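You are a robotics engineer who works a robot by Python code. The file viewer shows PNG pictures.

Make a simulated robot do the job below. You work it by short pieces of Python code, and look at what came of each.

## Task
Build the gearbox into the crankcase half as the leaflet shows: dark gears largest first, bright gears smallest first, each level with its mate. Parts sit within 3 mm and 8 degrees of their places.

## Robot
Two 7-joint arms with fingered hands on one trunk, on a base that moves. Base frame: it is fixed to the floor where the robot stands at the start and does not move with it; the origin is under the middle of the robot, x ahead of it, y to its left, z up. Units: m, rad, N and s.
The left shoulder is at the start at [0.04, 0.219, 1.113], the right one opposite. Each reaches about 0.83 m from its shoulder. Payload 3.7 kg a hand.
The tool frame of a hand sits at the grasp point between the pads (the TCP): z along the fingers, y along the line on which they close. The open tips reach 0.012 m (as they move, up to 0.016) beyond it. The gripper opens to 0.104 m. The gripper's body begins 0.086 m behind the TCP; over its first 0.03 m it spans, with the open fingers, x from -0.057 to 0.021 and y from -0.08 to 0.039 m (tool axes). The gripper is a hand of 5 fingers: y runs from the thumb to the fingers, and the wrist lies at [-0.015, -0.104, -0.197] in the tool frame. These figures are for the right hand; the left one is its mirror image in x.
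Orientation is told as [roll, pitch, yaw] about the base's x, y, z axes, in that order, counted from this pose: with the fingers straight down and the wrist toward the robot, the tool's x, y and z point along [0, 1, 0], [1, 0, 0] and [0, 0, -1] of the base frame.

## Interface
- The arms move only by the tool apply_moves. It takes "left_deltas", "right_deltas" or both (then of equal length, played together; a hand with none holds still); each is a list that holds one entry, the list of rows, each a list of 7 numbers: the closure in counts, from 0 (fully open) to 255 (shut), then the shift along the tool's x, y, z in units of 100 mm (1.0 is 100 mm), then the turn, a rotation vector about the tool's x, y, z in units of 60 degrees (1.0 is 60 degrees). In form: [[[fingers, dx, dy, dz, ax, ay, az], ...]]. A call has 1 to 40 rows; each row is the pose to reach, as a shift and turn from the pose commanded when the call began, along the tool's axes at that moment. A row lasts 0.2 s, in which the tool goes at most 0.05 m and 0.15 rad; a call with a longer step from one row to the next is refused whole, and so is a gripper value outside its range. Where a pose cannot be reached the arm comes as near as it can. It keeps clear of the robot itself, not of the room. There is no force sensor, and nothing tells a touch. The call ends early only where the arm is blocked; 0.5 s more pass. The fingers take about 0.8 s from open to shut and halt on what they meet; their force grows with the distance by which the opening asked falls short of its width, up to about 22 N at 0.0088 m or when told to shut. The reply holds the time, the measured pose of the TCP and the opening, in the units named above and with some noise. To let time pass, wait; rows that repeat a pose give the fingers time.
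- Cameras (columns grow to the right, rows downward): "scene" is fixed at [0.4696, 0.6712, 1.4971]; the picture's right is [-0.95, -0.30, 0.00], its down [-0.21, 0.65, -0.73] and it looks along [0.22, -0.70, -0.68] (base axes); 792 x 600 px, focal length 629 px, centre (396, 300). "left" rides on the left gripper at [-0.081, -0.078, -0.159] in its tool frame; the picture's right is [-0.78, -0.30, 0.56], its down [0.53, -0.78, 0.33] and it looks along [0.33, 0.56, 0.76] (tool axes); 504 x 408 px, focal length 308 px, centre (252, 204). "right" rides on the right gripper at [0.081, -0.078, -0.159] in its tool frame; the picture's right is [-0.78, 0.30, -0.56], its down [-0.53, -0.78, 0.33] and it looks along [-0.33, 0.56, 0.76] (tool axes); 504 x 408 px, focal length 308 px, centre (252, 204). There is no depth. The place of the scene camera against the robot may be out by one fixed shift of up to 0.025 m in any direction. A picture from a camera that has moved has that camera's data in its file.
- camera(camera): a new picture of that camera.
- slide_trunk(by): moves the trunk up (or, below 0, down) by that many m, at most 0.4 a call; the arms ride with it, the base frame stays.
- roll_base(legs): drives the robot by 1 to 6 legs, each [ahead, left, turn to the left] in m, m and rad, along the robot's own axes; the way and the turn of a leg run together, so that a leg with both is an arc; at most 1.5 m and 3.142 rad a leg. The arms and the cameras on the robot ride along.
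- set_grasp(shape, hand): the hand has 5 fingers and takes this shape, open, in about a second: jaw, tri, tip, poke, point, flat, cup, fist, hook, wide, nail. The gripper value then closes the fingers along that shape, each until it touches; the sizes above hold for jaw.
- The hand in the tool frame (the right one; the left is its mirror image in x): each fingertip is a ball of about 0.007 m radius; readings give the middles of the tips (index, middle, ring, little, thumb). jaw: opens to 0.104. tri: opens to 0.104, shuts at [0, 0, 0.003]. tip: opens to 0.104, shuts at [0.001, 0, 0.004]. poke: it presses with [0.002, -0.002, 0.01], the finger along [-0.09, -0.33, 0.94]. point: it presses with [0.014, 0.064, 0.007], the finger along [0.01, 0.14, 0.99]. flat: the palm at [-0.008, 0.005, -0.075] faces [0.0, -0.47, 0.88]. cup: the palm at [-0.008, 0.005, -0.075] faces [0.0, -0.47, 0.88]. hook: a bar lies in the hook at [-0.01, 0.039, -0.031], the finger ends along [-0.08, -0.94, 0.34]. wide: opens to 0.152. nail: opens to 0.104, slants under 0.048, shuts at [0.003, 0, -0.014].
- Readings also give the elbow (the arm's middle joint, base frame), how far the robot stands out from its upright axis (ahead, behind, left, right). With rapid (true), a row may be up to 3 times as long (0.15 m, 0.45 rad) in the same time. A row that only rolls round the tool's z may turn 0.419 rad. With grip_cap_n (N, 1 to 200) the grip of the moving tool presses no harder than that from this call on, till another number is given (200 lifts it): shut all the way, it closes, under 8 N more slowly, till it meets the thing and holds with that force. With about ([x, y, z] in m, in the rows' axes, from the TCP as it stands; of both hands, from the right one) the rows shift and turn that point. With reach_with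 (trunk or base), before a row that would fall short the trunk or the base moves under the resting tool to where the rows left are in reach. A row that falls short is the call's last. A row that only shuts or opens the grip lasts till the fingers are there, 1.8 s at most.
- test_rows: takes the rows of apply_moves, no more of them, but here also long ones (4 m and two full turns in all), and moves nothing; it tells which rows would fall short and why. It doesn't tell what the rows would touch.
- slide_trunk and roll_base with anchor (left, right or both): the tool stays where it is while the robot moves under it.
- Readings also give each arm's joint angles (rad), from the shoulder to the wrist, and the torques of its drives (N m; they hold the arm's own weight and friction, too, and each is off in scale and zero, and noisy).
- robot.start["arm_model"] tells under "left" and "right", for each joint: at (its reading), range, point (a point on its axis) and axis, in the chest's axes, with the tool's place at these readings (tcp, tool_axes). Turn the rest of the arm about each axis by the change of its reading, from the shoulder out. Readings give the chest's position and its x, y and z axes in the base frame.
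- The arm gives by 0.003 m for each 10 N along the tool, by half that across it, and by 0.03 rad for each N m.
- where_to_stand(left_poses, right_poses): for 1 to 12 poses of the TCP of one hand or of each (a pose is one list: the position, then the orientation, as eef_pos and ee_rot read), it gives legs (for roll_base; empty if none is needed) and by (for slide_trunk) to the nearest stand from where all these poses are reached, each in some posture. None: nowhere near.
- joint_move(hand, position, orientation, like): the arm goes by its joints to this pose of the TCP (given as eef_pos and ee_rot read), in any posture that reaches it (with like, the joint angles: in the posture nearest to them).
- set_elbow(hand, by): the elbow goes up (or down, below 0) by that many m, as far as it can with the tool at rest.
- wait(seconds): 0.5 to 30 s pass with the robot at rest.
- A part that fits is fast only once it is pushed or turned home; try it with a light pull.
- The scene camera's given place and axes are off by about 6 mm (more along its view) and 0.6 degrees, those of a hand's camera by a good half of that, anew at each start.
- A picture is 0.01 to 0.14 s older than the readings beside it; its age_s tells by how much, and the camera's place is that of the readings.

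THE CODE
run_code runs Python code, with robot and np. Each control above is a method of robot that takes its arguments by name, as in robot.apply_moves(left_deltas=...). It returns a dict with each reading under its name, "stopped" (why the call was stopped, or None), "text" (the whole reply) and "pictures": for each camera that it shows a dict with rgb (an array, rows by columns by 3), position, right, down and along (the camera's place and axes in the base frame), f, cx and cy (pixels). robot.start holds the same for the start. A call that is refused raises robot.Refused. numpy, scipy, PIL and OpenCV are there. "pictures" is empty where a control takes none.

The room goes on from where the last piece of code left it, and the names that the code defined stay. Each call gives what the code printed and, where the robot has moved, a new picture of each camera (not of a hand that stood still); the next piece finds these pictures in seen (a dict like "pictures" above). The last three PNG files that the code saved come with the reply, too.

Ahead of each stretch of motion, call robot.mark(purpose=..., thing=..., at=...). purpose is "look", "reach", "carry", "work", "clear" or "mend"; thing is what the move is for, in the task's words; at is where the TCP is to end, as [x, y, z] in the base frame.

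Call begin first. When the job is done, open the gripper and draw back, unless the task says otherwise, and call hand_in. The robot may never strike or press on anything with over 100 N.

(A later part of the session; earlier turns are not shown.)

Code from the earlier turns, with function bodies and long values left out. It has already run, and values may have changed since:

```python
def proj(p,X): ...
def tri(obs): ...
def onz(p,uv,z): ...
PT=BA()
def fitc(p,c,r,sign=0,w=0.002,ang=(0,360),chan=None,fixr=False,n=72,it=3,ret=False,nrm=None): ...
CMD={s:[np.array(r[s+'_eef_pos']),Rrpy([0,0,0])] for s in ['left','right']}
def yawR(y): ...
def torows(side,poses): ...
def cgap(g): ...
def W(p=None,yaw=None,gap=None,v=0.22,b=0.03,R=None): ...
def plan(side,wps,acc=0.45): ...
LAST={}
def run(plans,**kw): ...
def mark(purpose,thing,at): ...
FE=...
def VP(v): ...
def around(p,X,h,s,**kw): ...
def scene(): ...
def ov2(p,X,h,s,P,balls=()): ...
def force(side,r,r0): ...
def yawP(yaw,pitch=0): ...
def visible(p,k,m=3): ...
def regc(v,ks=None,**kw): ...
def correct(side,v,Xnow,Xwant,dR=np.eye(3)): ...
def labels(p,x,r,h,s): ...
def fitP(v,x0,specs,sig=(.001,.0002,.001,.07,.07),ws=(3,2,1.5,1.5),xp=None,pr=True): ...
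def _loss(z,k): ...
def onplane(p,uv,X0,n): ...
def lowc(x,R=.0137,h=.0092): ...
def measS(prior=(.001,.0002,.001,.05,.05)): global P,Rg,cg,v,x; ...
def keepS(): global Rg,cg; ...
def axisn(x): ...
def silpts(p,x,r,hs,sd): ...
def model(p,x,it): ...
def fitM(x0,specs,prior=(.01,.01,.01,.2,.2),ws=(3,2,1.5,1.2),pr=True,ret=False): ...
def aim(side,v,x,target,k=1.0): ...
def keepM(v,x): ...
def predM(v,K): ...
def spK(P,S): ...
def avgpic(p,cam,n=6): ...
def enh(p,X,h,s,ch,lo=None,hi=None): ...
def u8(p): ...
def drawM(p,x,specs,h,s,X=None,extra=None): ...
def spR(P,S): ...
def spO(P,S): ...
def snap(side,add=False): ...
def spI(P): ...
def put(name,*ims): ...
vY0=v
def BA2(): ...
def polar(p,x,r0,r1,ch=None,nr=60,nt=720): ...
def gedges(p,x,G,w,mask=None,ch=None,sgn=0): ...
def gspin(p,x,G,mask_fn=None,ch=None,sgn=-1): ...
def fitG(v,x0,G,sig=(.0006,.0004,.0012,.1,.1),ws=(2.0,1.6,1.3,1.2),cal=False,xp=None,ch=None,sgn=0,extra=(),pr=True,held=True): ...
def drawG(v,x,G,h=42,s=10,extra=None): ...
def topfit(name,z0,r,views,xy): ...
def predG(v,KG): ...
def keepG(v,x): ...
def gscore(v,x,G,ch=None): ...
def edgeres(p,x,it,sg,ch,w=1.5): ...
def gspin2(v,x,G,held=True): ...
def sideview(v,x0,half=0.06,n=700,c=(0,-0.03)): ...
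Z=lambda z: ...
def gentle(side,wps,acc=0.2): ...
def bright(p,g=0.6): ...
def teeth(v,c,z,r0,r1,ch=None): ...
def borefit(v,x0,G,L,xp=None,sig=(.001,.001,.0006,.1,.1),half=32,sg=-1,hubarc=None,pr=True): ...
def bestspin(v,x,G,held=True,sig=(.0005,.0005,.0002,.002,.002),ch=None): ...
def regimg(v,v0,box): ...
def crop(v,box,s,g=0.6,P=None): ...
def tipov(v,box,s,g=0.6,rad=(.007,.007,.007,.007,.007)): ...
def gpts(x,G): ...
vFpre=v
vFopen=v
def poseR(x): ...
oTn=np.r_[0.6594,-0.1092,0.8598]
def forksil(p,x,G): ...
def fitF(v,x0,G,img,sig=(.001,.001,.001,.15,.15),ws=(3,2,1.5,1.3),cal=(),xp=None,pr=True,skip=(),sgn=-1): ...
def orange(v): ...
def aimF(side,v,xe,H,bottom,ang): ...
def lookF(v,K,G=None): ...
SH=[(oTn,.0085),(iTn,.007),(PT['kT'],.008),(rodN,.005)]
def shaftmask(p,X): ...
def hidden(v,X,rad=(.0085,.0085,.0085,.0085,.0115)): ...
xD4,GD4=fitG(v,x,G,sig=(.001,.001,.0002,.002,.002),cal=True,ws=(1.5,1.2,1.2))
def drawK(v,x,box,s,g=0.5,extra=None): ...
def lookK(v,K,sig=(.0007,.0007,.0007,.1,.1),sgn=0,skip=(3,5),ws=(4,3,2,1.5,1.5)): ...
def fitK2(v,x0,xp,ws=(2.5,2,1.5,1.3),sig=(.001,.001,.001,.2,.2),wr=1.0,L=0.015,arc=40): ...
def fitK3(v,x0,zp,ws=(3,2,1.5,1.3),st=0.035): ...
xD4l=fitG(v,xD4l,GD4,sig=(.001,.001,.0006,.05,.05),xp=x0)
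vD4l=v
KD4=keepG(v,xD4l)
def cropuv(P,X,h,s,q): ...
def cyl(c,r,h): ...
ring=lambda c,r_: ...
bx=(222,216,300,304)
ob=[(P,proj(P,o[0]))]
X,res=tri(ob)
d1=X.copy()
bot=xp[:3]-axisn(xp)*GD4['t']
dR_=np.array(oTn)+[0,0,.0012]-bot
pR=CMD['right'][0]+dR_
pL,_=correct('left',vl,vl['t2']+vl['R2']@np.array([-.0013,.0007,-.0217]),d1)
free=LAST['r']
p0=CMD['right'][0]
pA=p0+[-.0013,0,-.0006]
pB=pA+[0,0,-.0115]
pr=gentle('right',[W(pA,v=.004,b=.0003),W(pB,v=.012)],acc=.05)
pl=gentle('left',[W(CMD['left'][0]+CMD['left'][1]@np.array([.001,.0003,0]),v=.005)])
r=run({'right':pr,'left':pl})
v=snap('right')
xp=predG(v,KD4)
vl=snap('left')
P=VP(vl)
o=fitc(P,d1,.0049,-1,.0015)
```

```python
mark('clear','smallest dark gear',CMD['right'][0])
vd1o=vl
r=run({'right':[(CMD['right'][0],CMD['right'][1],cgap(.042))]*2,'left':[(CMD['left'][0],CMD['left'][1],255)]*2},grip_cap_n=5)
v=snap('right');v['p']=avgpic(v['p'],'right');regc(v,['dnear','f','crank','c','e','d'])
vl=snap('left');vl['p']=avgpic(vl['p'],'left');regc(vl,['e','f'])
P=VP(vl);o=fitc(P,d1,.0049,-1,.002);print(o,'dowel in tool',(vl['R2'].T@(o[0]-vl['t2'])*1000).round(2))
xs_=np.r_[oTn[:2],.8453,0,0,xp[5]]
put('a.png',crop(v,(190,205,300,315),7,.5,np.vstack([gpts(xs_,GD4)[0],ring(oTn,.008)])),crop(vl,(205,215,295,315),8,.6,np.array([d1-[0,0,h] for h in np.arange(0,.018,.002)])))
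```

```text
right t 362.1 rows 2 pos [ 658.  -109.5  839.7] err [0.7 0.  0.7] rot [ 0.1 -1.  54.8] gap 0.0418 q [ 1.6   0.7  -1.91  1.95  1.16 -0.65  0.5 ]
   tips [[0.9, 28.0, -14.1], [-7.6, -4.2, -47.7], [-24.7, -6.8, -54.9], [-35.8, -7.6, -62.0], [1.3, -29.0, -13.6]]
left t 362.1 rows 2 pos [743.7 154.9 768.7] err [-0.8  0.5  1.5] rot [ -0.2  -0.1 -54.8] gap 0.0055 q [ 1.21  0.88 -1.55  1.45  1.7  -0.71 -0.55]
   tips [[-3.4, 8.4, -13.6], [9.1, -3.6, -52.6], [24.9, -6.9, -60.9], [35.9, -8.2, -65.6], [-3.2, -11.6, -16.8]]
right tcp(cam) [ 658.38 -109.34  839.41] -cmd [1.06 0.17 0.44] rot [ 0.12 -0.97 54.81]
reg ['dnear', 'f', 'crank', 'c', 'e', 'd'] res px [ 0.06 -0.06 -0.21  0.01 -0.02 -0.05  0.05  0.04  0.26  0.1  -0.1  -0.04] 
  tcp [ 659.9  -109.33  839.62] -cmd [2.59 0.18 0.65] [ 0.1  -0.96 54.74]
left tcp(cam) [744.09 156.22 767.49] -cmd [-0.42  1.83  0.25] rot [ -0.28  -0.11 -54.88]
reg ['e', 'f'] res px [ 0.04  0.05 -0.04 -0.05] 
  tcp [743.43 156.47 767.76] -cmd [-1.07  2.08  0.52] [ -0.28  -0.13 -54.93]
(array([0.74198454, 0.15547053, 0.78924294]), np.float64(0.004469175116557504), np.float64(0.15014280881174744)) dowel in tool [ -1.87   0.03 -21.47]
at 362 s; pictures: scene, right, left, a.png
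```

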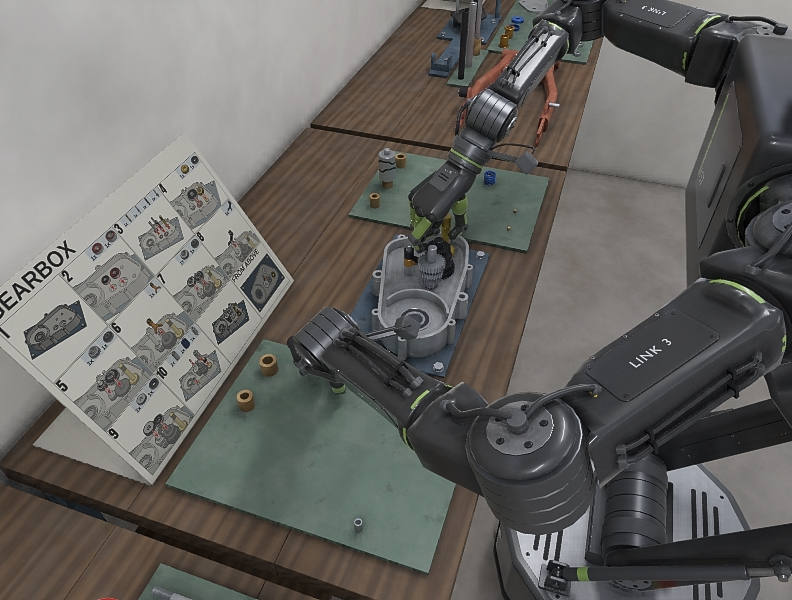

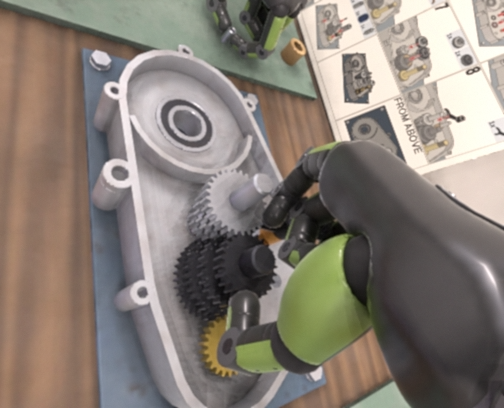

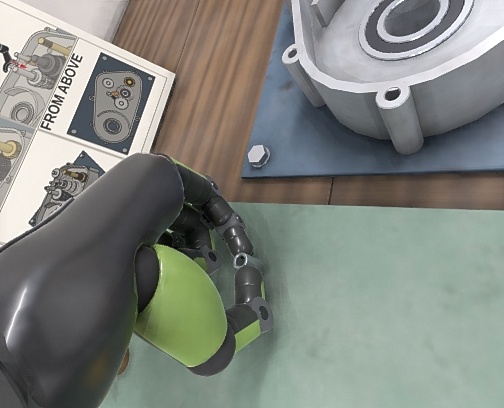

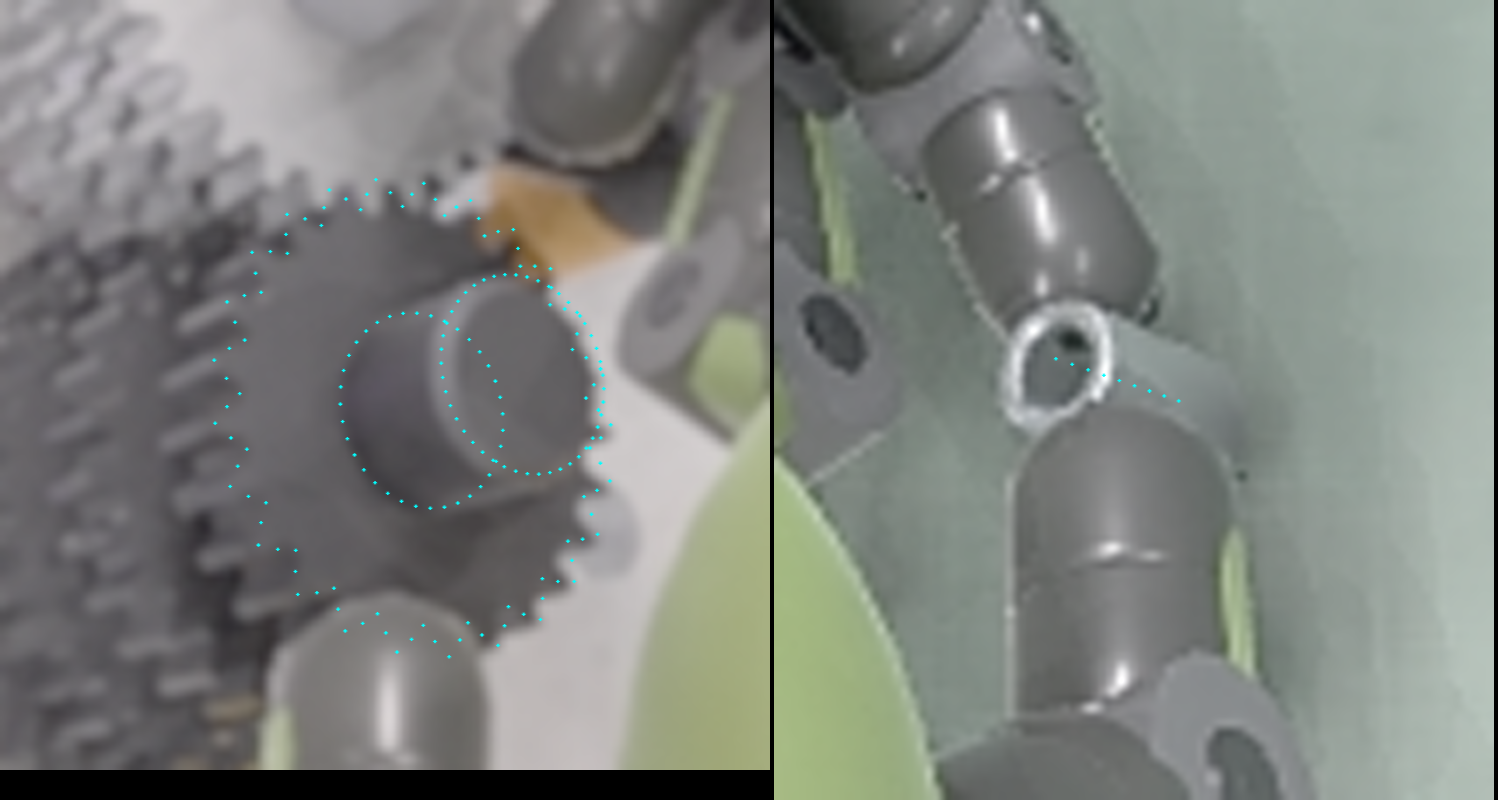

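```python
vD4done=v;vd1g=vl
print(fitG(v,bestspin(v,xs_,GD4,held=True),GD4,sig=(.0005,.0005,.002,.02,.02),xp=xs_)[:3])
sc=scene();sc['p']=avgpic(sc['p'],'scene',5)
sp=np.array(PT['spring']);L=[]
for nm in [k for k in globals() if k.startswith('v') and isinstance(globals()[k],dict) and globals()[k].get('cam')=='right']:
    q=globals()[nm];P=VP(q);u=proj(P,sp)
    if 10<u[0]<494 and 10<u[1]<398 and (sp-P['position'])@P['along']>0: print(nm,(q['t']*1000).round(0),u.round(0),'dist',np.linalg.norm(sp-P['position']).round(3));L.append(nm)
put('a.png',around(u8(VP(sc)),sp-[0,0,.01],18,12),*[around(u8(bright(VP(globals()[n]),.7)),sp-[0,0,.01],45,5) for n in L[:3]])
if len(L)>3: put('b.png',*[around(u8(bright(VP(globals()[n]),.7)),sp-[0,0,.01],45,4) for n in L[3:8]])
```

```text
[np.float32(13.0), np.float32(12.9), np.float32(12.7), np.float32(12.0), np.float32(8.4), np.float32(8.3), np.float32(8.5), np.float32(10.6)]
c [ 659.3  -109.55  845.1 ] tilt [0.3 0.6] spin 1.0 moved in tool [-0.12 -0.35  0.2 ] res ['0.06/0.29/17', '-0.08/0.44/20', '0.06/0.49/41', '0.06/0.30/28']
[ 0.65930251 -0.10955161  0.84509722]
vS [660. -76. 818.] [425. 218.] dist 0.512
Traceback (most recent call last):
  File "code271", line 8, in <module>
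    if 10<u[0]<494 and 10<u[1]<398 and (sp-P['position'])@P['along']>0: print(nm,(q['t']*1000).round(0),u.round(0),'dist',np.linalg.norm(sp-P['position']).round(3));L.append(nm)
                                                                                  ~^^^^^
KeyError: 't'
at 362 s; pictures: none, as the robot has not moved
```

```python
def findviews(X,cam,dmax=.4):
    L=[];seen_=set()
    for nm in [k for k in globals() if k.startswith('v') and isinstance(globals()[k],dict) and globals()[k].get('cam')==cam]:
        q=globals()[nm]
        if id(q) in seen_: continue
        seen_.add(id(q));P=VP(q);u=proj(P,X);d=np.linalg.norm(X-P['position'])
        if 10<u[0]<494 and 10<u[1]<398 and (X-P['position'])@P['along']>0 and d<dmax: print(nm,(P['position']*1000).round(0),u.round(0),'dist',d.round(3),'reg' if np.any(q.get('dp',0)) else '');L.append(nm)
    return L
L=findviews(sp,'right')
put('a.png',around(u8(VP(sc)),sp-[0,0,.01],18,12),*[around(u8(bright(VP(globals()[n]),.7)),sp-[0,0,.01],45,5) for n in L[:3]])
if len(L)>3: put('b.png',*[around(u8(bright(VP(globals()[n]),.7)),sp-[0,0,.01],45,4) for n in L[3:8]])
```

```text
vR2 [ 625. -305. 1008.] [236. 394.] dist 0.253 reg
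vprev [ 873. -223.  924.] [441. 218.] dist 0.346 reg
vg [ 875. -221.  950.] [414. 225.] dist 0.359 reg
vD1a [ 569. -240.  962.] [349. 309.] dist 0.268 reg
vB2 [ 472. -417.  959.] [316. 307.] dist 0.234 reg
vB2open [ 471. -418.  922.] [361. 302.] dist 0.21 reg
vB2grip [ 471. -417.  922.] [360. 304.] dist 0.21 reg
at 362 s; pictures: a.png, b.png
```

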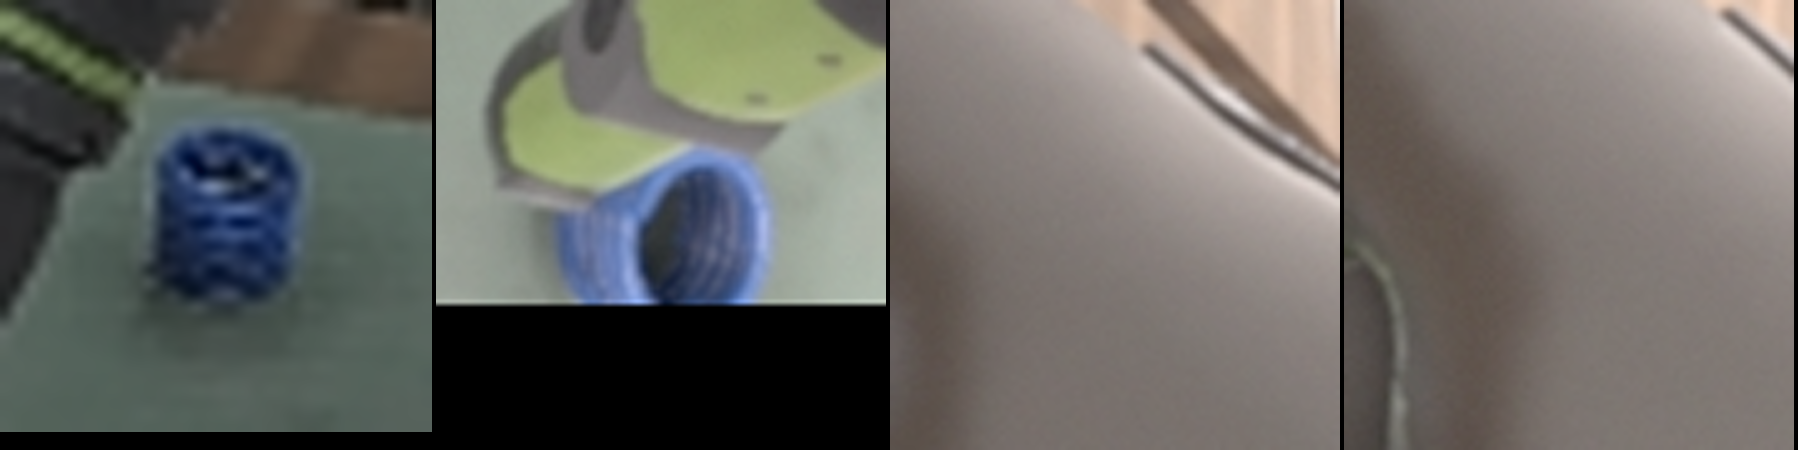

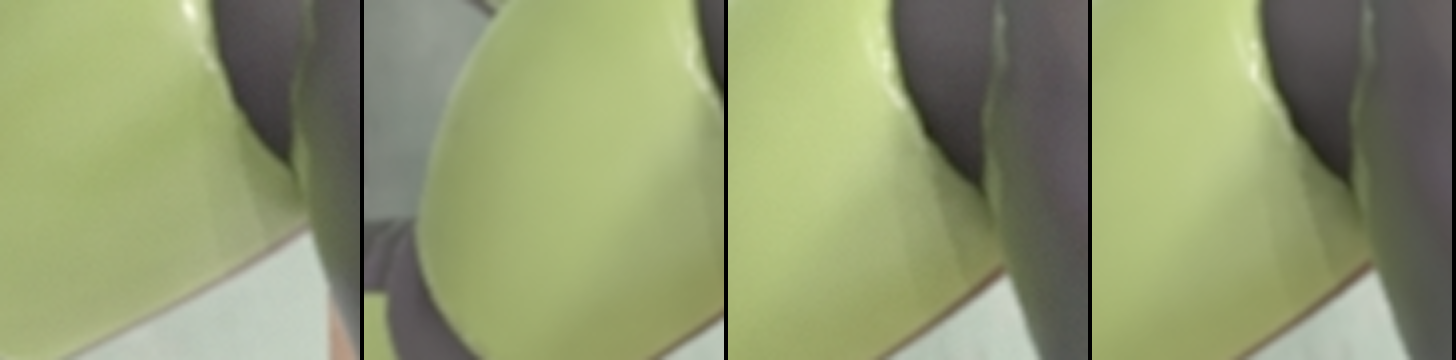

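```python
OFF={'left':np.array([-.0012,.002,.0005]),'right':np.array([.0015,0,.0005])}   # actual - commanded
p0=CMD['right'][0];RR=yawP(55,0)
pR=np.r_[sp[:2],.7935]-RR@np.array([.0008,.0007,0])-OFF['right']
wR=[W([p0[0],p0[1],.884],v=.15,b=.012),W([.652,-.2,.886],b=.04),W([pR[0],pR[1]+.004,.845],R=RR,gap=.034,b=.03),W(pR,v=.08)]
pr=plan('right',wR)
p0=CMD['left'][0];RL=yawR(-55)
dloc=np.array([-.00187,0,-.0215])
pL=np.array(PT['dfar'])+[0,0,.0035+.018]-RL@dloc-OFF['left']
wL=[W(p0+[0,0,.016],v=.04,b=.004),W([p0[0],p0[1],.832],v=.15,b=.025),W([pL[0],pL[1],.834],b=.015),W(pL,v=.05)]
pl=plan('left',wL,acc=.3)
n=max(len(pr),len(pl));print(len(pr),len(pl),[round(float(np.linalg.norm(pr[min(i,len(pr)-1)][0]-pl[min(i,len(pl)-1)][0])),2) for i in range(n)])
t=robot.test_rows(right_deltas=[torows('right',pr+[pr[-1]]*(n-len(pr)))],left_deltas=[torows('left',pl+[pl[-1]]*(n-len(pl)))]);print(t['text'][:600])
if t['text'].startswith('every row'):
    mark('carry','dowel',pL)
    r=run({'right':pr,'left':pl})
    v=snap('right');v['p']=avgpic(v['p'],'right')
    vl=snap('left');vl['p']=avgpic(vl['p'],'left');regc(vl,['a','b','c','drum','dnear'])
    put('a.png',crop(vl,(205,215,295,315),8,.6,ring(PT['dfar'],.005)),crop(v,(190,205,300,315),7,.6))
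```

```text
13 11 [0.29, 0.29, 0.33, 0.35, 0.35, 0.35, 0.35, 0.35, 0.37, 0.4, 0.4, 0.41, 0.41]
every row is in reach
left fingertips at the last pose, as now bent (base frame): [[0.749, -0.057, 0.826], [0.754, -0.041, 0.865], [0.765, -0.028, 0.873], [0.773, -0.021, 0.878], [0.739, -0.04, 0.828]]
right fingertips at the last pose, as now bent (base frame): [[0.649, -0.415, 0.807], [0.638, -0.447, 0.841], [0.651, -0.459, 0.848], [0.659, -0.466, 0.855], [0.617, -0.462, 0.807]]
right t 366.0 rows 13 pos [ 634.3 -438.3  793.5] err [-0.1  0.7  0.5] rot [ 0.2 -0.1 55.2] gap 0.0338 q [ 1.44  1.38 -1.87  1.65  2.13 -0.72 -1.07]
   tips [[2.1, 23.5, -12.7], [-8.9, -4.3, -46.6], [-25.0, -7.0, -55.4], [-37.0, -7.8, -62.1], [2.4, -24.5, -14.7]]
left t 366.0 rows 13 pos [747.9 -47.6 812.2] err [-1.   2.3  1.4] rot [ -0.2  -0.1 -54.8] gap 0.005 q [ 1.36  0.46 -1.64  1.47  1.34 -0.74  0.1 ]
   tips [[-3.4, 8.4, -13.6], [9.0, -3.2, -56.2], [25.0, -3.9, -64.1], [37.6, -6.3, -69.1], [-2.5, -12.5, -15.4]]
right tcp(cam) [ 634.91 -438.05  792.89] -cmd [ 0.54  0.97 -0.11] rot [ 1.600e-01 -5.000e-02  5.515e+01]
left tcp(cam) [747.68 -48.61 811.77] -cmd [-1.23  1.26  0.97] rot [-2.100e-01 -2.000e-02 -5.496e+01]
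reg ['a', 'b', 'drum'] res px [ 0.   -0.17 -0.02 -0.01  0.01  0.22] 
  tcp [747.82 -47.77 812.15] -cmd [-1.09  2.09  1.34] [-1.700e-01 -1.000e-02 -5.493e+01]
at 366 s; pictures: scene, right, left, a.png
```

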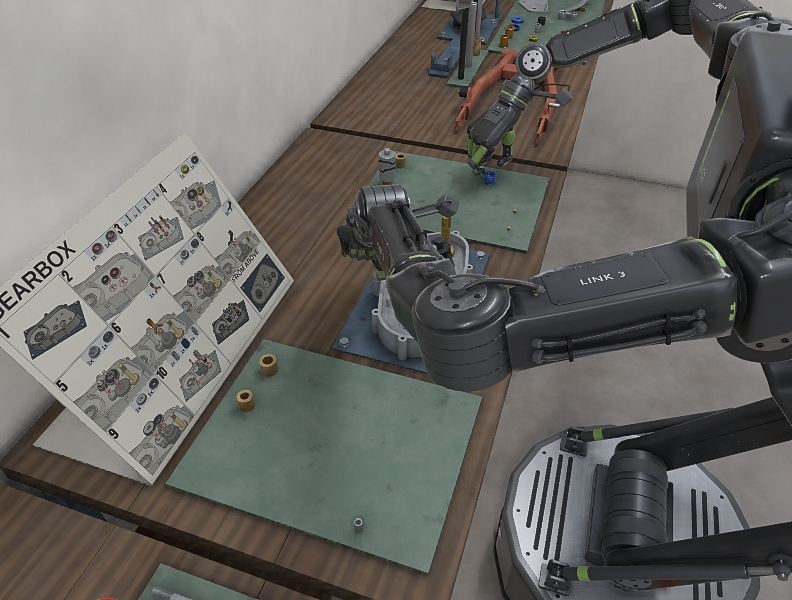

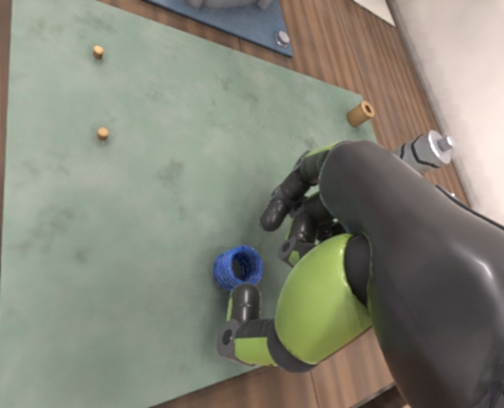

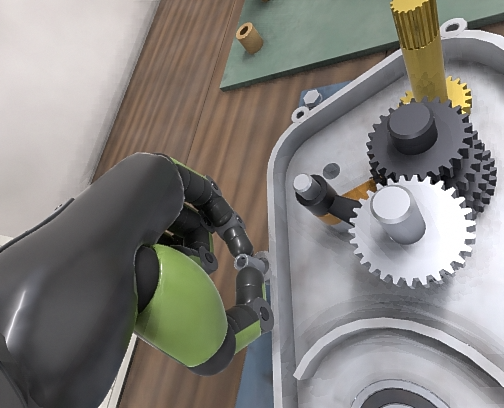

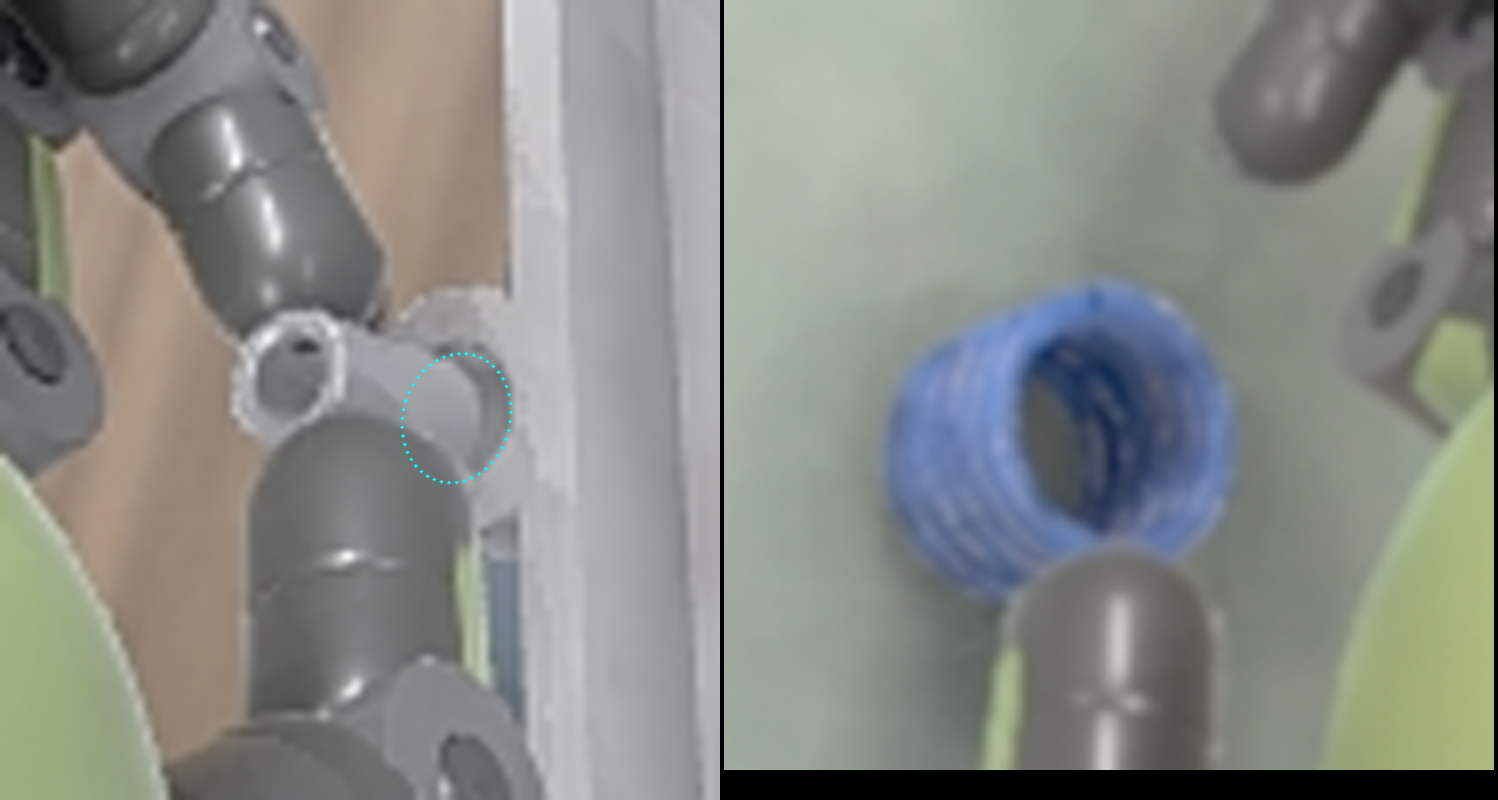

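```python
vd1c=vl;vSp=v
def dspec(P,hb,side=None):
    return [(P,('a',.0049,0,-150,150),0,None),(P,('a',.00335,0,-180,172),0,None),(P,('s',.0049,-.015,-.004,1),0,None),(P,('a',.0049,hb,-20,80),0,None)]
P=VP(vd1o);x0=np.r_[d1,0,0]
for sd in (1,-1): print(sd,proj(P,silpts(P,x0,.0049,np.array([-.009]),sd)))
for a in (-60,0,60): print(a,proj(P,model(P,x0,('a',.0049,-.018,a,a))[0]))
put('a.png',ov2(u8(bright(P,.6)),d1-[0,0,.008],20,20,cyl(np.array([.74247,.1554,.78924]),.0049,.0172)),around(u8(bright(VP(vl),.8)),np.array(PT['dfar'])+[0,0,.011],22,18))
```

```text
1 [[252.02252534 255.14776269]]
-1 [[246.70577456 271.14982973]]
-60 [[258.2814527  273.69723957]]
0 [[263.67387572 268.01453016]]
60 [[262.66542014 260.19740914]]
at 366 s; pictures: a.png
```

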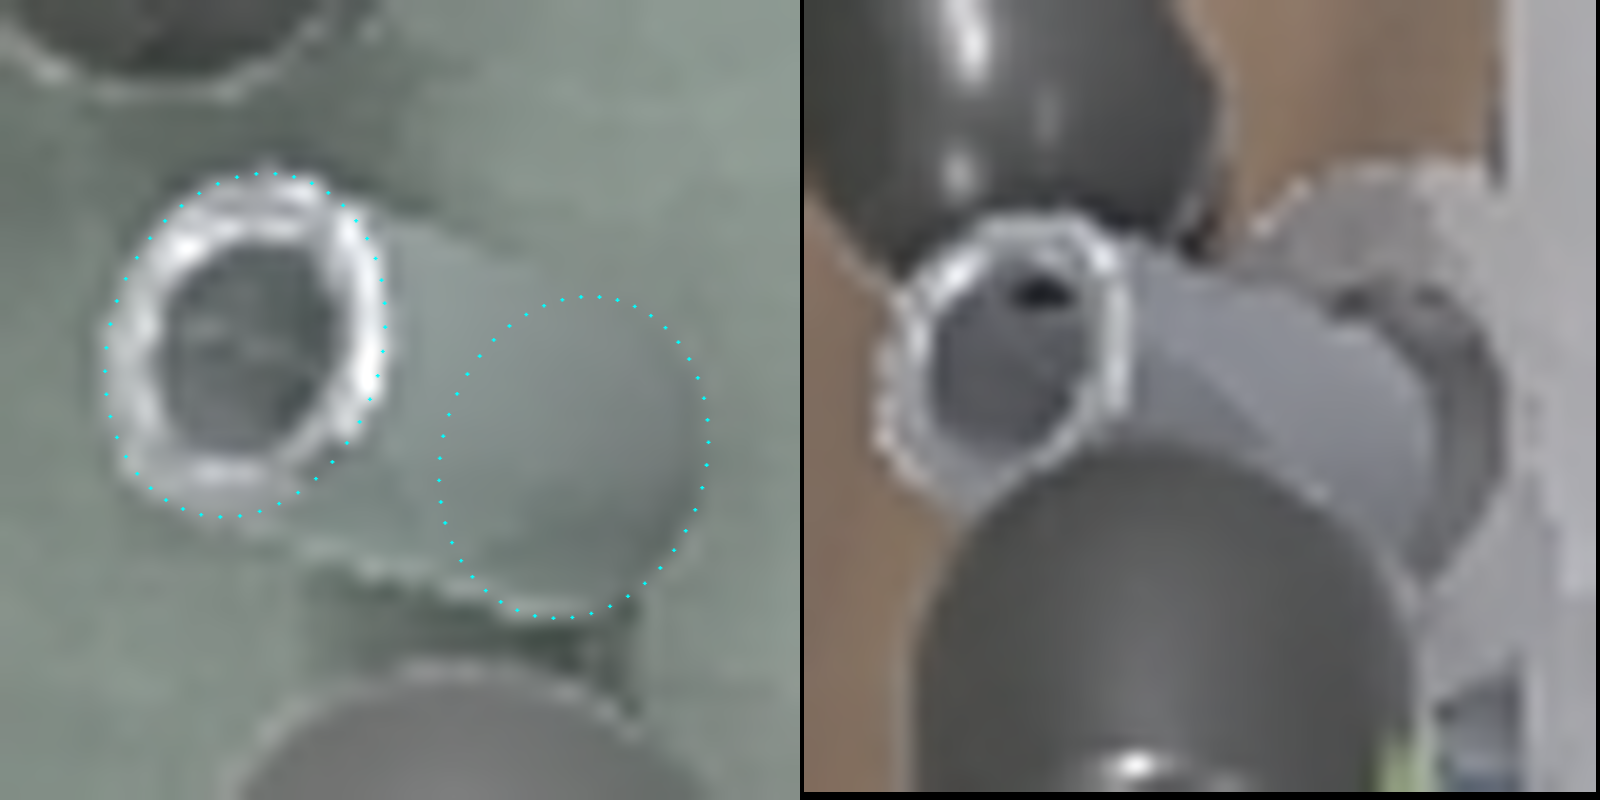

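```python
HB=-.0172
def dspec(P): return [(P,('a',.0049,0,20,290),-1,None),(P,('a',.00335,0,-180,172),1,None),(P,('s',.0049,-.016,-.005,1),0,None),(P,('a',.0049,HB,-30,80),-1,None)]
P=VP(vl);x0=np.r_[vl['t2']+vl['R2']@np.array([-.0024,-.0005,-.0213]),0,0]
S=dspec(P);xd=fitM(x0,S,prior=(.002,.002,.0005,.1,.1),ws=(2,1.5,1.2,1.2))
print('top in tool',(vl['R2'].T@(xd[:3]-vl['t2'])*1000).round(2),'bottom - hole',((xd[:3]-axisn(xd)*.018-PT['dfar'])*1000).round(2))
print(FE['dfar'])
for r_ in (.0053,):
    o=fitc(P,PT['dfar'],r_,1,.001,ang=[(-180,180)]);print(o)
put('a.png',drawM(P,xd,S,22,18,X=np.array(PT['dfar'])+[0,0,.011],extra=ring(PT['dfar'],.0052)))
P=VP(v)
blue=[-1,0,1]
for z in (.791,.793,.795):
    c0=onz(P,np.array([190+(1115-724)/7,205+420/7]),z)
    o=fitc(P,c0,.0125,-1,.002,chan=blue,ang=[(-60,110)],fixr=False);print(z,(o[0]*1000).round(2),o[1]*2000,o[2])
put('b.png',ov2(u8(bright(P,.7)),sp-[0,0,.01],36,12,np.vstack([cyl(sp,.0125,sp[2]-.77105),ring(sp,.009)])))
print(SH)
```

```text
c [745.92 -47.93 833.37] tilt deg [0.9 1.5] res ['-0.13/31', '0.22/42', '-0.01/7', '-0.01/12']
top in tool [ -1.71  -0.96 -21.22] bottom - hole [-0.72  1.29  4.08]
(0.005, 1, None)
(array([ 0.74665899, -0.04944328,  0.8113008 ]), np.float64(0.005553539630449739), np.float64(0.08415516682779445))
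0.791 [ 636.48 -437.92  791.  ] 24.653735427972887 0.06632088235369263
0.793 [ 635.13 -438.11  793.  ] 24.330818777108373 0.0641521731156551
0.795 [ 633.76 -438.31  795.  ] 24.04815469028131 0.06632061541402956
[(array([ 0.6594, -0.1092,  0.8598]), 0.0085), (array([ 0.6598, -0.0696,  0.8736]), 0.007), (array([ 0.65877627, -0.15467399,  0.87542485]), 0.008), (array([ 0.7047, -0.086 ,  0.8562]), 0.005)]
at 366 s; pictures: a.png, b.png
```

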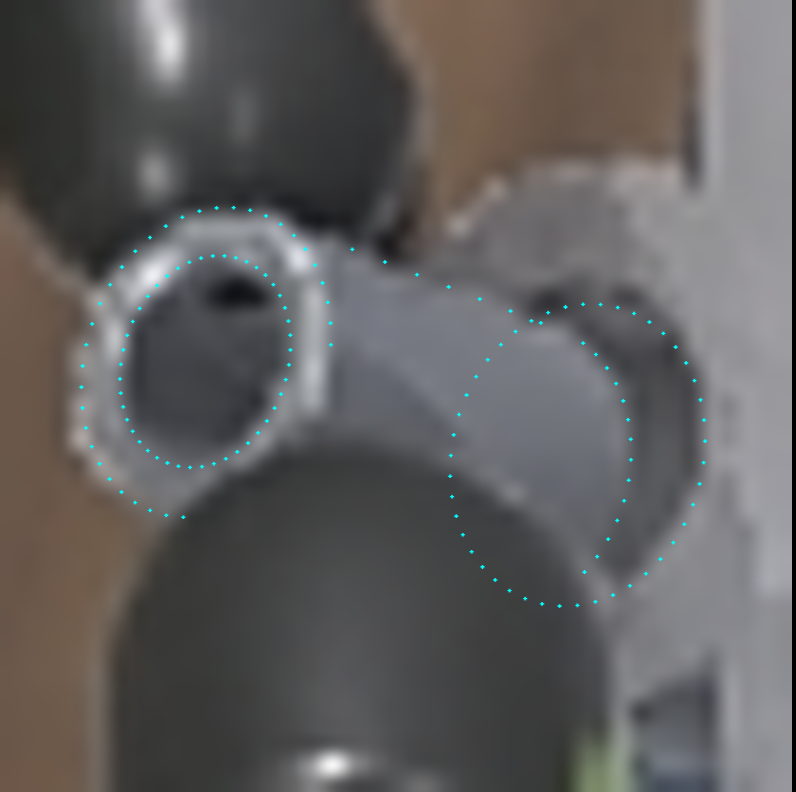

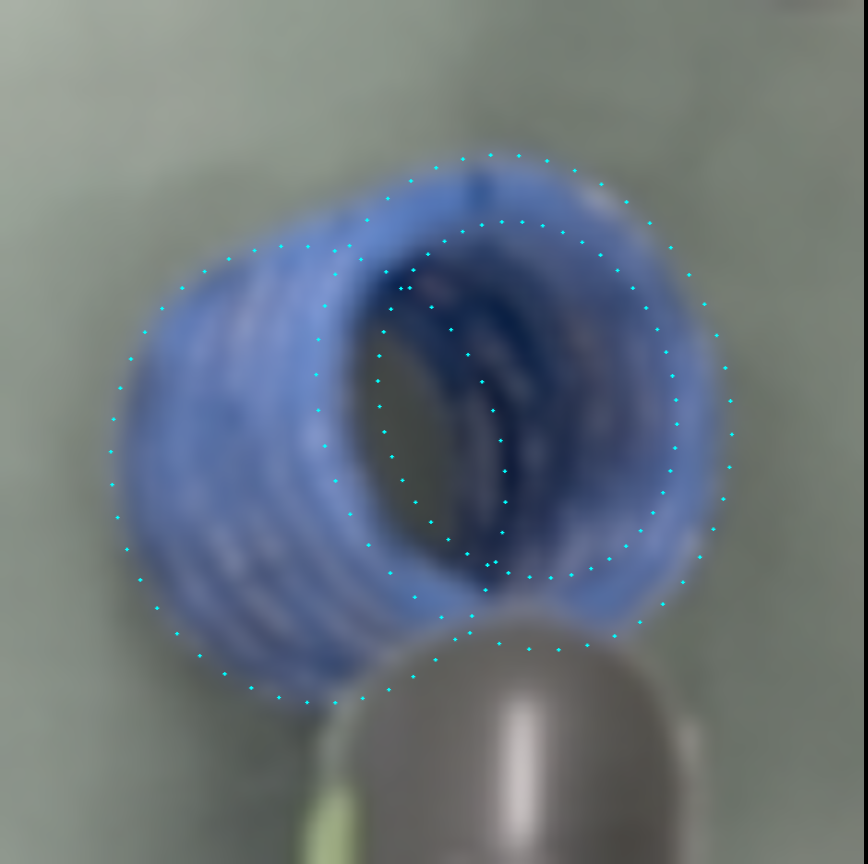

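```python
for nm in ['vB4done','vB3done','vFdone','vKdone','vD1done','vD2done','vB2done']:
    q=globals()[nm];P=VP(q)
    for k in ('dfar','dnear'):
        if visible(P,k):
            o=fitc(P,PT[k],.0052,1,.001);print(nm,q['cam'],k,(o[0]*1000).round(2),'r %.2f e %.2f'%(o[1]*1000,o[2]))
P=VP(vl)
d=P['position']-PT['dfar'];a0=np.degrees(np.arctan2(d[1],d[0]));print(a0)
for r_ in (.0051,.0053,.0055):
    o=fitc(P,PT['dfar'],r_,1,.001,ang=[(a0-25,a0+105)],fixr=True);print(r_,(o[0]*1000).round(2),o[2])
o=fitc(P,PT['dfar'],.009,0,.0015,ang=[(a0+75,a0+150)],fixr=False,ret=True);print(o[:3])
P=VP(v)
def sspec(P,r_=.0123): return [(P,('a',r_,0,95,270),-1,blue),(P,('a',r_,-.019,-85,85),-1,blue)]
xs=fitM(np.r_[.6361,-.4379,.7915,0,0],sspec(P),prior=(.003,.003,.001,.002,.002))
put('b.png',drawM(P,xs,sspec(P),36,12,X=sp-[0,0,.01]))
```

```text
vB4done left dfar [746.12 -48.94 811.3 ] r 5.02 e 0.08
vB4done left dnear [600.34 -38.03 811.09] r 5.34 e 0.08
vB3done left dfar [746.4  -48.98 811.3 ] r 5.12 e 0.14
vB3done left dnear [600.37 -38.02 811.09] r 5.34 e 0.08
vFdone left dfar [746.22 -48.95 811.3 ] r 5.14 e 0.12
vFdone left dnear [600.41 -38.02 811.09] r 5.51 e 0.04
vKdone left dfar [746.08 -48.98 811.3 ] r 5.13 e 0.08
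vKdone left dnear [600.43 -37.99 811.09] r 5.47 e 0.08
vD1done right dfar [747.49 -49.48 811.3 ] r 5.91 e 0.07
vD1done right dnear [600.35 -38.03 811.09] r 5.08 e 0.12
vD2done left dfar [746.09 -48.45 811.3 ] r 5.46 e 0.20
vB2done right dfar [745.93 -49.1  811.3 ] r 4.66 e 0.04
vB2done right dnear [600.4  -38.03 811.09] r 5.15 e 0.08
171.8991391785125
0.0051 [746.22 -49.75 811.3 ] 0.11597773374682085
0.0053 [746.42 -49.63 811.3 ] 0.08363401419966311
0.0055 [746.63 -49.52 811.3 ] 0.04576254034080896
(array([ 0.74524824, -0.04433055,  0.8113008 ]), np.float64(0.015018899225159737), np.float64(0.07601291968704904))
c [ 634.45 -438.16  793.31] tilt deg [-0.  0.] res ['-0.29/22', '-0.24/22']
at 366 s; pictures: b.png
```

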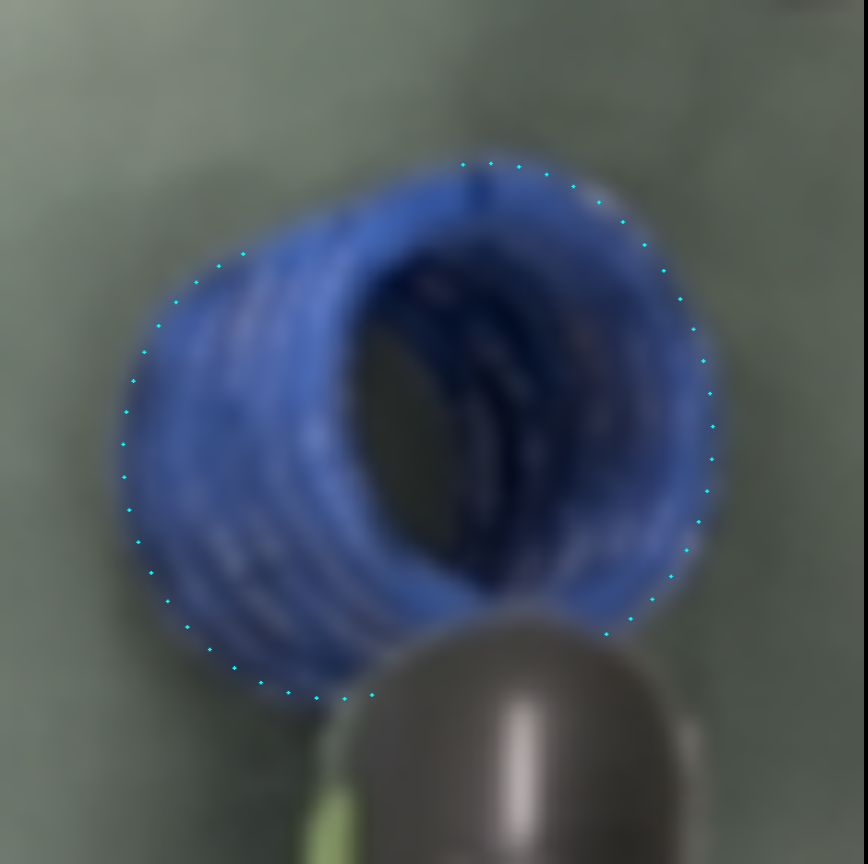

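```python
KDW=keepM(vl,xd);hole=np.array([.7465,-.04955,.8113])
bot=xd[:3]-axisn(xd)*.018
dL=hole+[0,0,.0012]-bot
pL=CMD['left'][0]+dL
spc=onz(VP(v),proj(VP(v),xs[:3]),.7915);print(spc*1000)
pR,_=correct('right',v,v['t2']+v['R2']@np.array([.0012,.0005,-.0165]),np.r_[spc[:2],.786])
pR[2]=.786-.0165-.0004
print(dL*1000,pR*1000)
mark('carry','dowel',pL)
pr=plan('right',[W([pR[0],pR[1],.787],v=.05,b=.004),W(pR,v=.04)],acc=.2)
pl=gentle('left',[W(pL,v=.008)],acc=.05)
r=run({'right':pr,'left':pl})
def dcheck(vl,K,hk,ks,box=(205,215,295,315)):
    vl['p']=avgpic(vl['p'],'left');regc(vl,ks);P=VP(vl)
    xq=predM(vl,K);S=dspec(P);xd=fitM(xq,S,prior=(.001,.001,.0003,.05,.05),ws=(1.5,1.2,1.2))
    for nm,y in (('pred',xq),('fit',xd)): print(nm,'bottom - hole',((y[:3]-axisn(y)*.018-PT[hk])*1000).round(2),np.degrees(y[3:]).round(1))
    return xd,drawM(P,xd,S,22,18,X=np.array(PT[hk])+[0,0,.008],extra=ring(PT[hk],.0054))
vl=snap('left');xd2,im=dcheck(vl,KDW,'dfar',['a','b','c','drum'])
v=snap('right');v['p']=avgpic(v['p'],'right');P=VP(v)
xs=fitM(np.r_[spc,0,0],sspec(P),prior=(.003,.003,.0002,.002,.002));print('spring in tool',(v['R2'].T@(xs[:3]-v['t2'])*1000).round(2))
put('a.png',im,crop(v,(210,205,310,315),7,.6,np.array([xs[:3]-[0,0,h] for h in np.arange(0,.02,.002)])))
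```

```text
[ 635.6660416  -437.97941078  791.5       ]
[ 1.0453737  -1.90001533 -2.87617595] [ 635.79975667 -440.00752119  769.1       ]
right t 367.2 rows 4 pos [ 635.5 -440.3  769.8] err [-0.3 -0.3  0.7] rot [ 0.3 -0.1 55.2] gap 0.0338 q [ 1.38  1.35 -1.87  1.6   2.18 -0.67 -1.14]
   tips [[2.1, 23.5, -12.7], [-8.9, -4.3, -46.6], [-25.0, -7.0, -55.4], [-37.0, -7.8, -62.1], [2.4, -24.5, -14.7]]
left t 367.2 rows 4 pos [748.5 -50.7 809.1] err [-1.5  1.1  1.2] rot [ -0.1  -0.1 -54.8] gap 0.005 q [ 1.35  0.45 -1.64  1.45  1.33 -0.74  0.1 ]
   tips [[-3.4, 8.4, -13.6], [9.0, -3.2, -56.2], [25.0, -3.9, -64.1], [37.6, -6.3, -69.1], [-2.5, -12.5, -15.4]]
left tcp(cam) [749.58 -50.35 809.22] -cmd [-0.37  1.42  1.3 ] rot [ -0.32  -0.1  -54.9 ]
reg ['a', 'b', 'drum'] res px [-0.05 -0.04  0.06  0.05  0.   -0.01] 
  tcp [748.87 -50.16 809.16] -cmd [-1.09  1.6   1.24] [-2.700e-01 -4.000e-02 -5.505e+01]
c [747.1  -50.16 830.36] tilt deg [1.6 1.6] res ['0.01/31', '0.24/37', '-0.18/7', '0.13/13']
pred bottom - hole [ 0.32 -1.09  1.1 ] [0.8 1.5]
fit bottom - hole [ 0.41 -0.73  1.07] [1.6 1.6]
right tcp(cam) [ 636.26 -439.98  770.37] -cmd [0.46 0.03 1.27] rot [ 0.2  -0.08 55.16]
c [ 635.84 -437.51  791.62] tilt deg [-0.  0.] res ['-0.75/18', '-0.24/22']
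spring in tool [  1.83   1.81 -21.24]
at 367 s; pictures: scene, right, left, a.png
```

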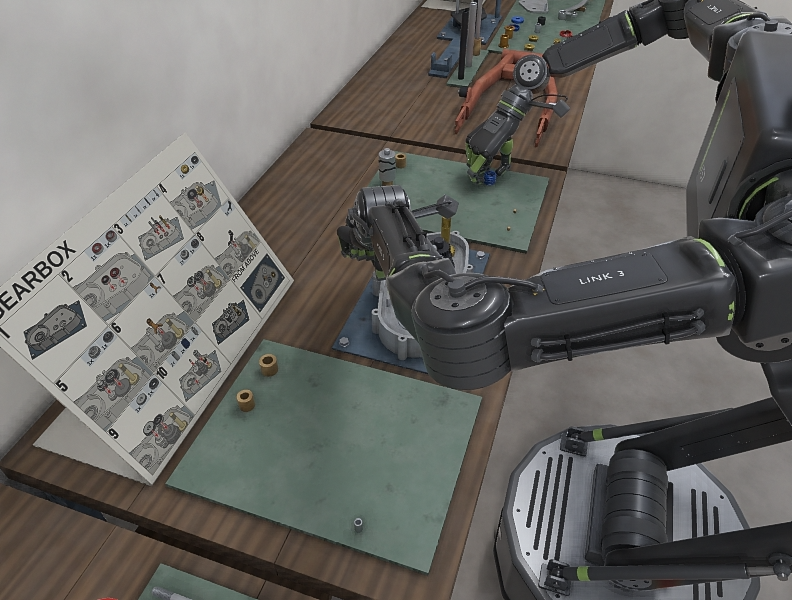

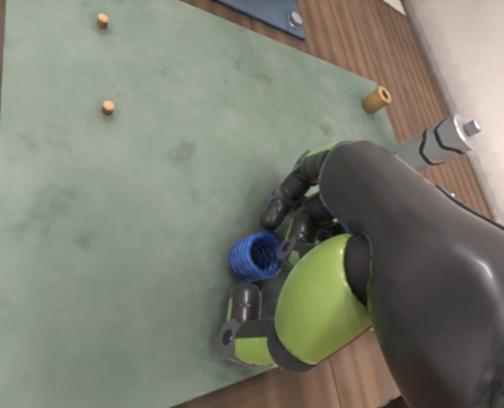

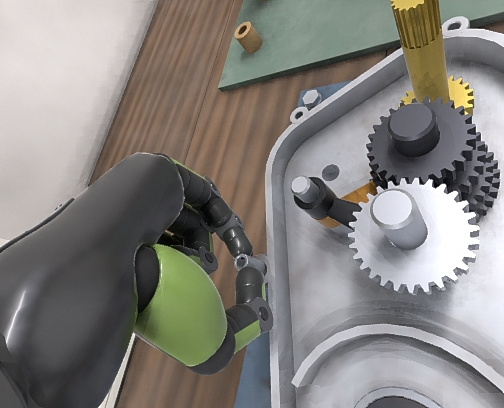

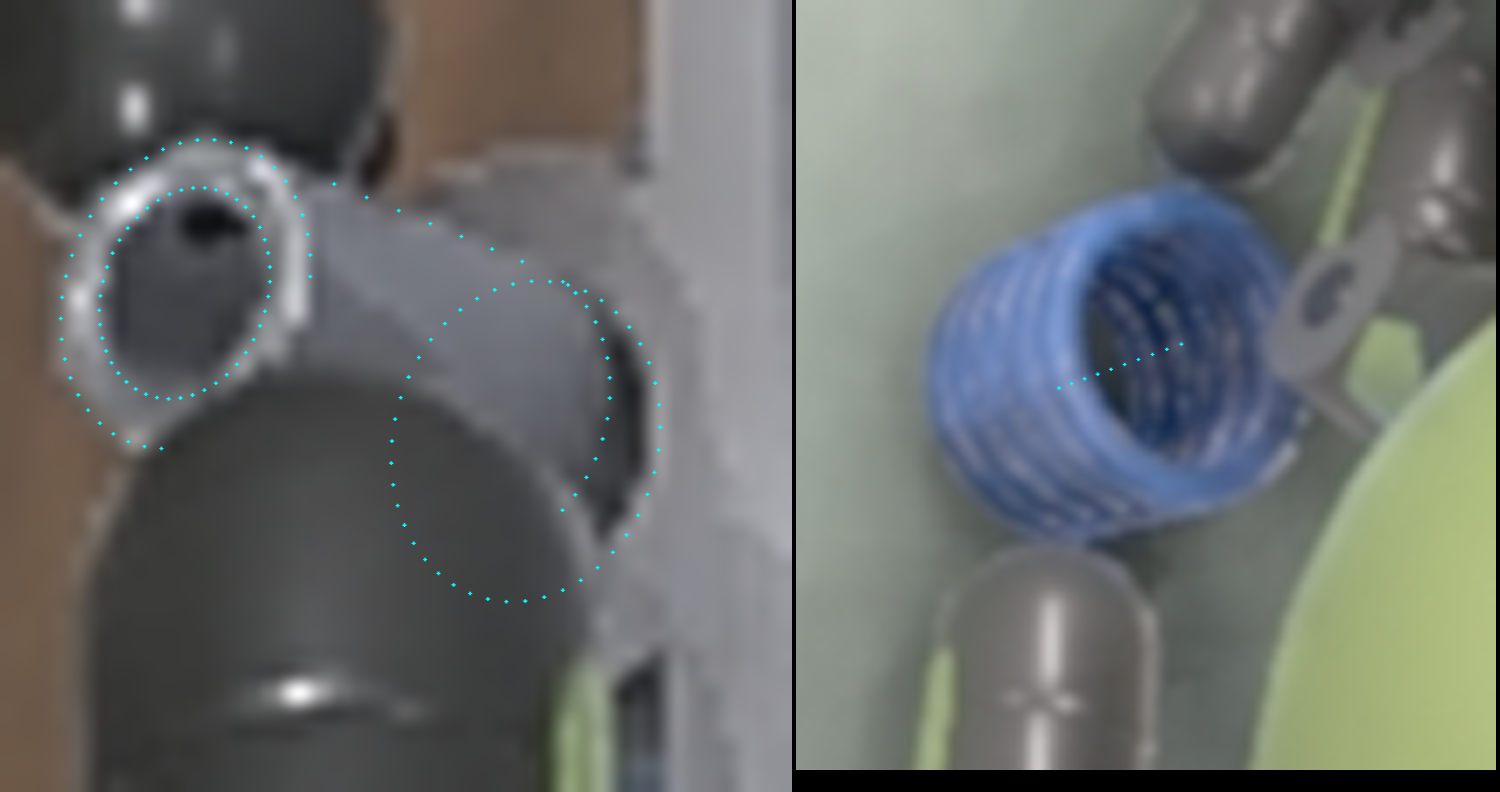

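```python
free=LAST['r'];KDW=keepM(vl,xd2);vSpo=v;xSpo=xs.copy()
p0=CMD['left'][0];pB=p0+[-.0002,.0005,-.0074]
mark('carry','dowel',pB)
pl=gentle('left',[W(p0+[-.0002,.0005,-.001],v=.006,b=.0005),W(pB,v=.008)],acc=.05)
pr=[(CMD['right'][0],CMD['right'][1],255)]*2
r=run({'left':pl,'right':pr},grip_cap_n=6)
print('F',force('left',r,free).round(1))
vl=snap('left');vl['p']=avgpic(vl['p'],'left');regc(vl,['a','b','drum']);P=VP(vl)
xq=predM(vl,KDW);S=dspec(P)[:2];xd=fitM(xq,S,prior=(.002,.002,.0003,.01,.01),ws=(2,1.2,1.2));print('pred top',xq[:3]*1000)
im=drawM(P,xq,dspec(P),22,18,X=np.array(PT['dfar'])+[0,0,.008],extra=ring(PT['dfar'],.0054))
v=snap('right');v['p']=avgpic(v['p'],'right');P=VP(v)
xs=fitM(xSpo,sspec(P),prior=(.003,.003,.0002,.002,.002));print('spring in tool',(v['R2'].T@(xs[:3]-v['t2'])*1000).round(2))
put('a.png',im,drawM(P,xs,sspec(P),40,10,X=xs[:3]-[0,0,.008]))
```

```text
left t 368.6 rows 5 pos [749.8 -50.  800.9] err [0.  1.3 0.4] rot [ -0.1  -0.1 -54.8] gap 0.004 q [ 1.34  0.45 -1.64  1.44  1.33 -0.73  0.09]
   tips [[-4.9, 7.4, -13.0], [8.8, -3.1, -58.0], [24.1, -5.1, -65.3], [37.4, -5.3, -69.4], [-4.2, -12.7, -15.0]]
right t 368.6 rows 5 pos [ 635.9 -440.1  769.3] err [ 0.1 -0.1  0.2] rot [ 0.2  0.1 55.2] gap 0.0192 q [ 1.38  1.35 -1.87  1.6   2.18 -0.67 -1.14]
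   tips [[3.1, 17.2, -13.2], [-8.5, -4.0, -51.7], [-25.1, -6.7, -60.2], [-36.0, -8.2, -66.4], [2.3, -18.7, -15.9]]
F [-0.5  0.6  2.1]
left tcp(cam) [749.51 -49.09 801.38] -cmd [-0.25  2.18  0.86] rot [-2.20e-01 -4.00e-02 -5.49e+01]
reg ['a', 'b', 'drum'] res px [-0.09 -0.14 -0.01  0.1   0.13  0.  ] 
  tcp [749.48 -49.59 800.75] -cmd [-0.28  1.67  0.23] [-1.600e-01 -5.000e-02 -5.496e+01]
c [747.34 -49.67 821.87] tilt deg [1.6 1.7] res ['0.17/33', '0.14/36']
pred top [747.65839698 -49.6207974  821.940751  ]
right tcp(cam) [ 636.66 -439.86  769.86] -cmd [0.86 0.15 0.76] rot [ 0.19 -0.06 55.15]
c [ 635.8  -437.02  791.71] tilt deg [-0.  0.] res ['-0.77/22', '-0.19/15']
spring in tool [  2.4    1.86 -21.84]
at 369 s; pictures: scene, right, left, a.png
```

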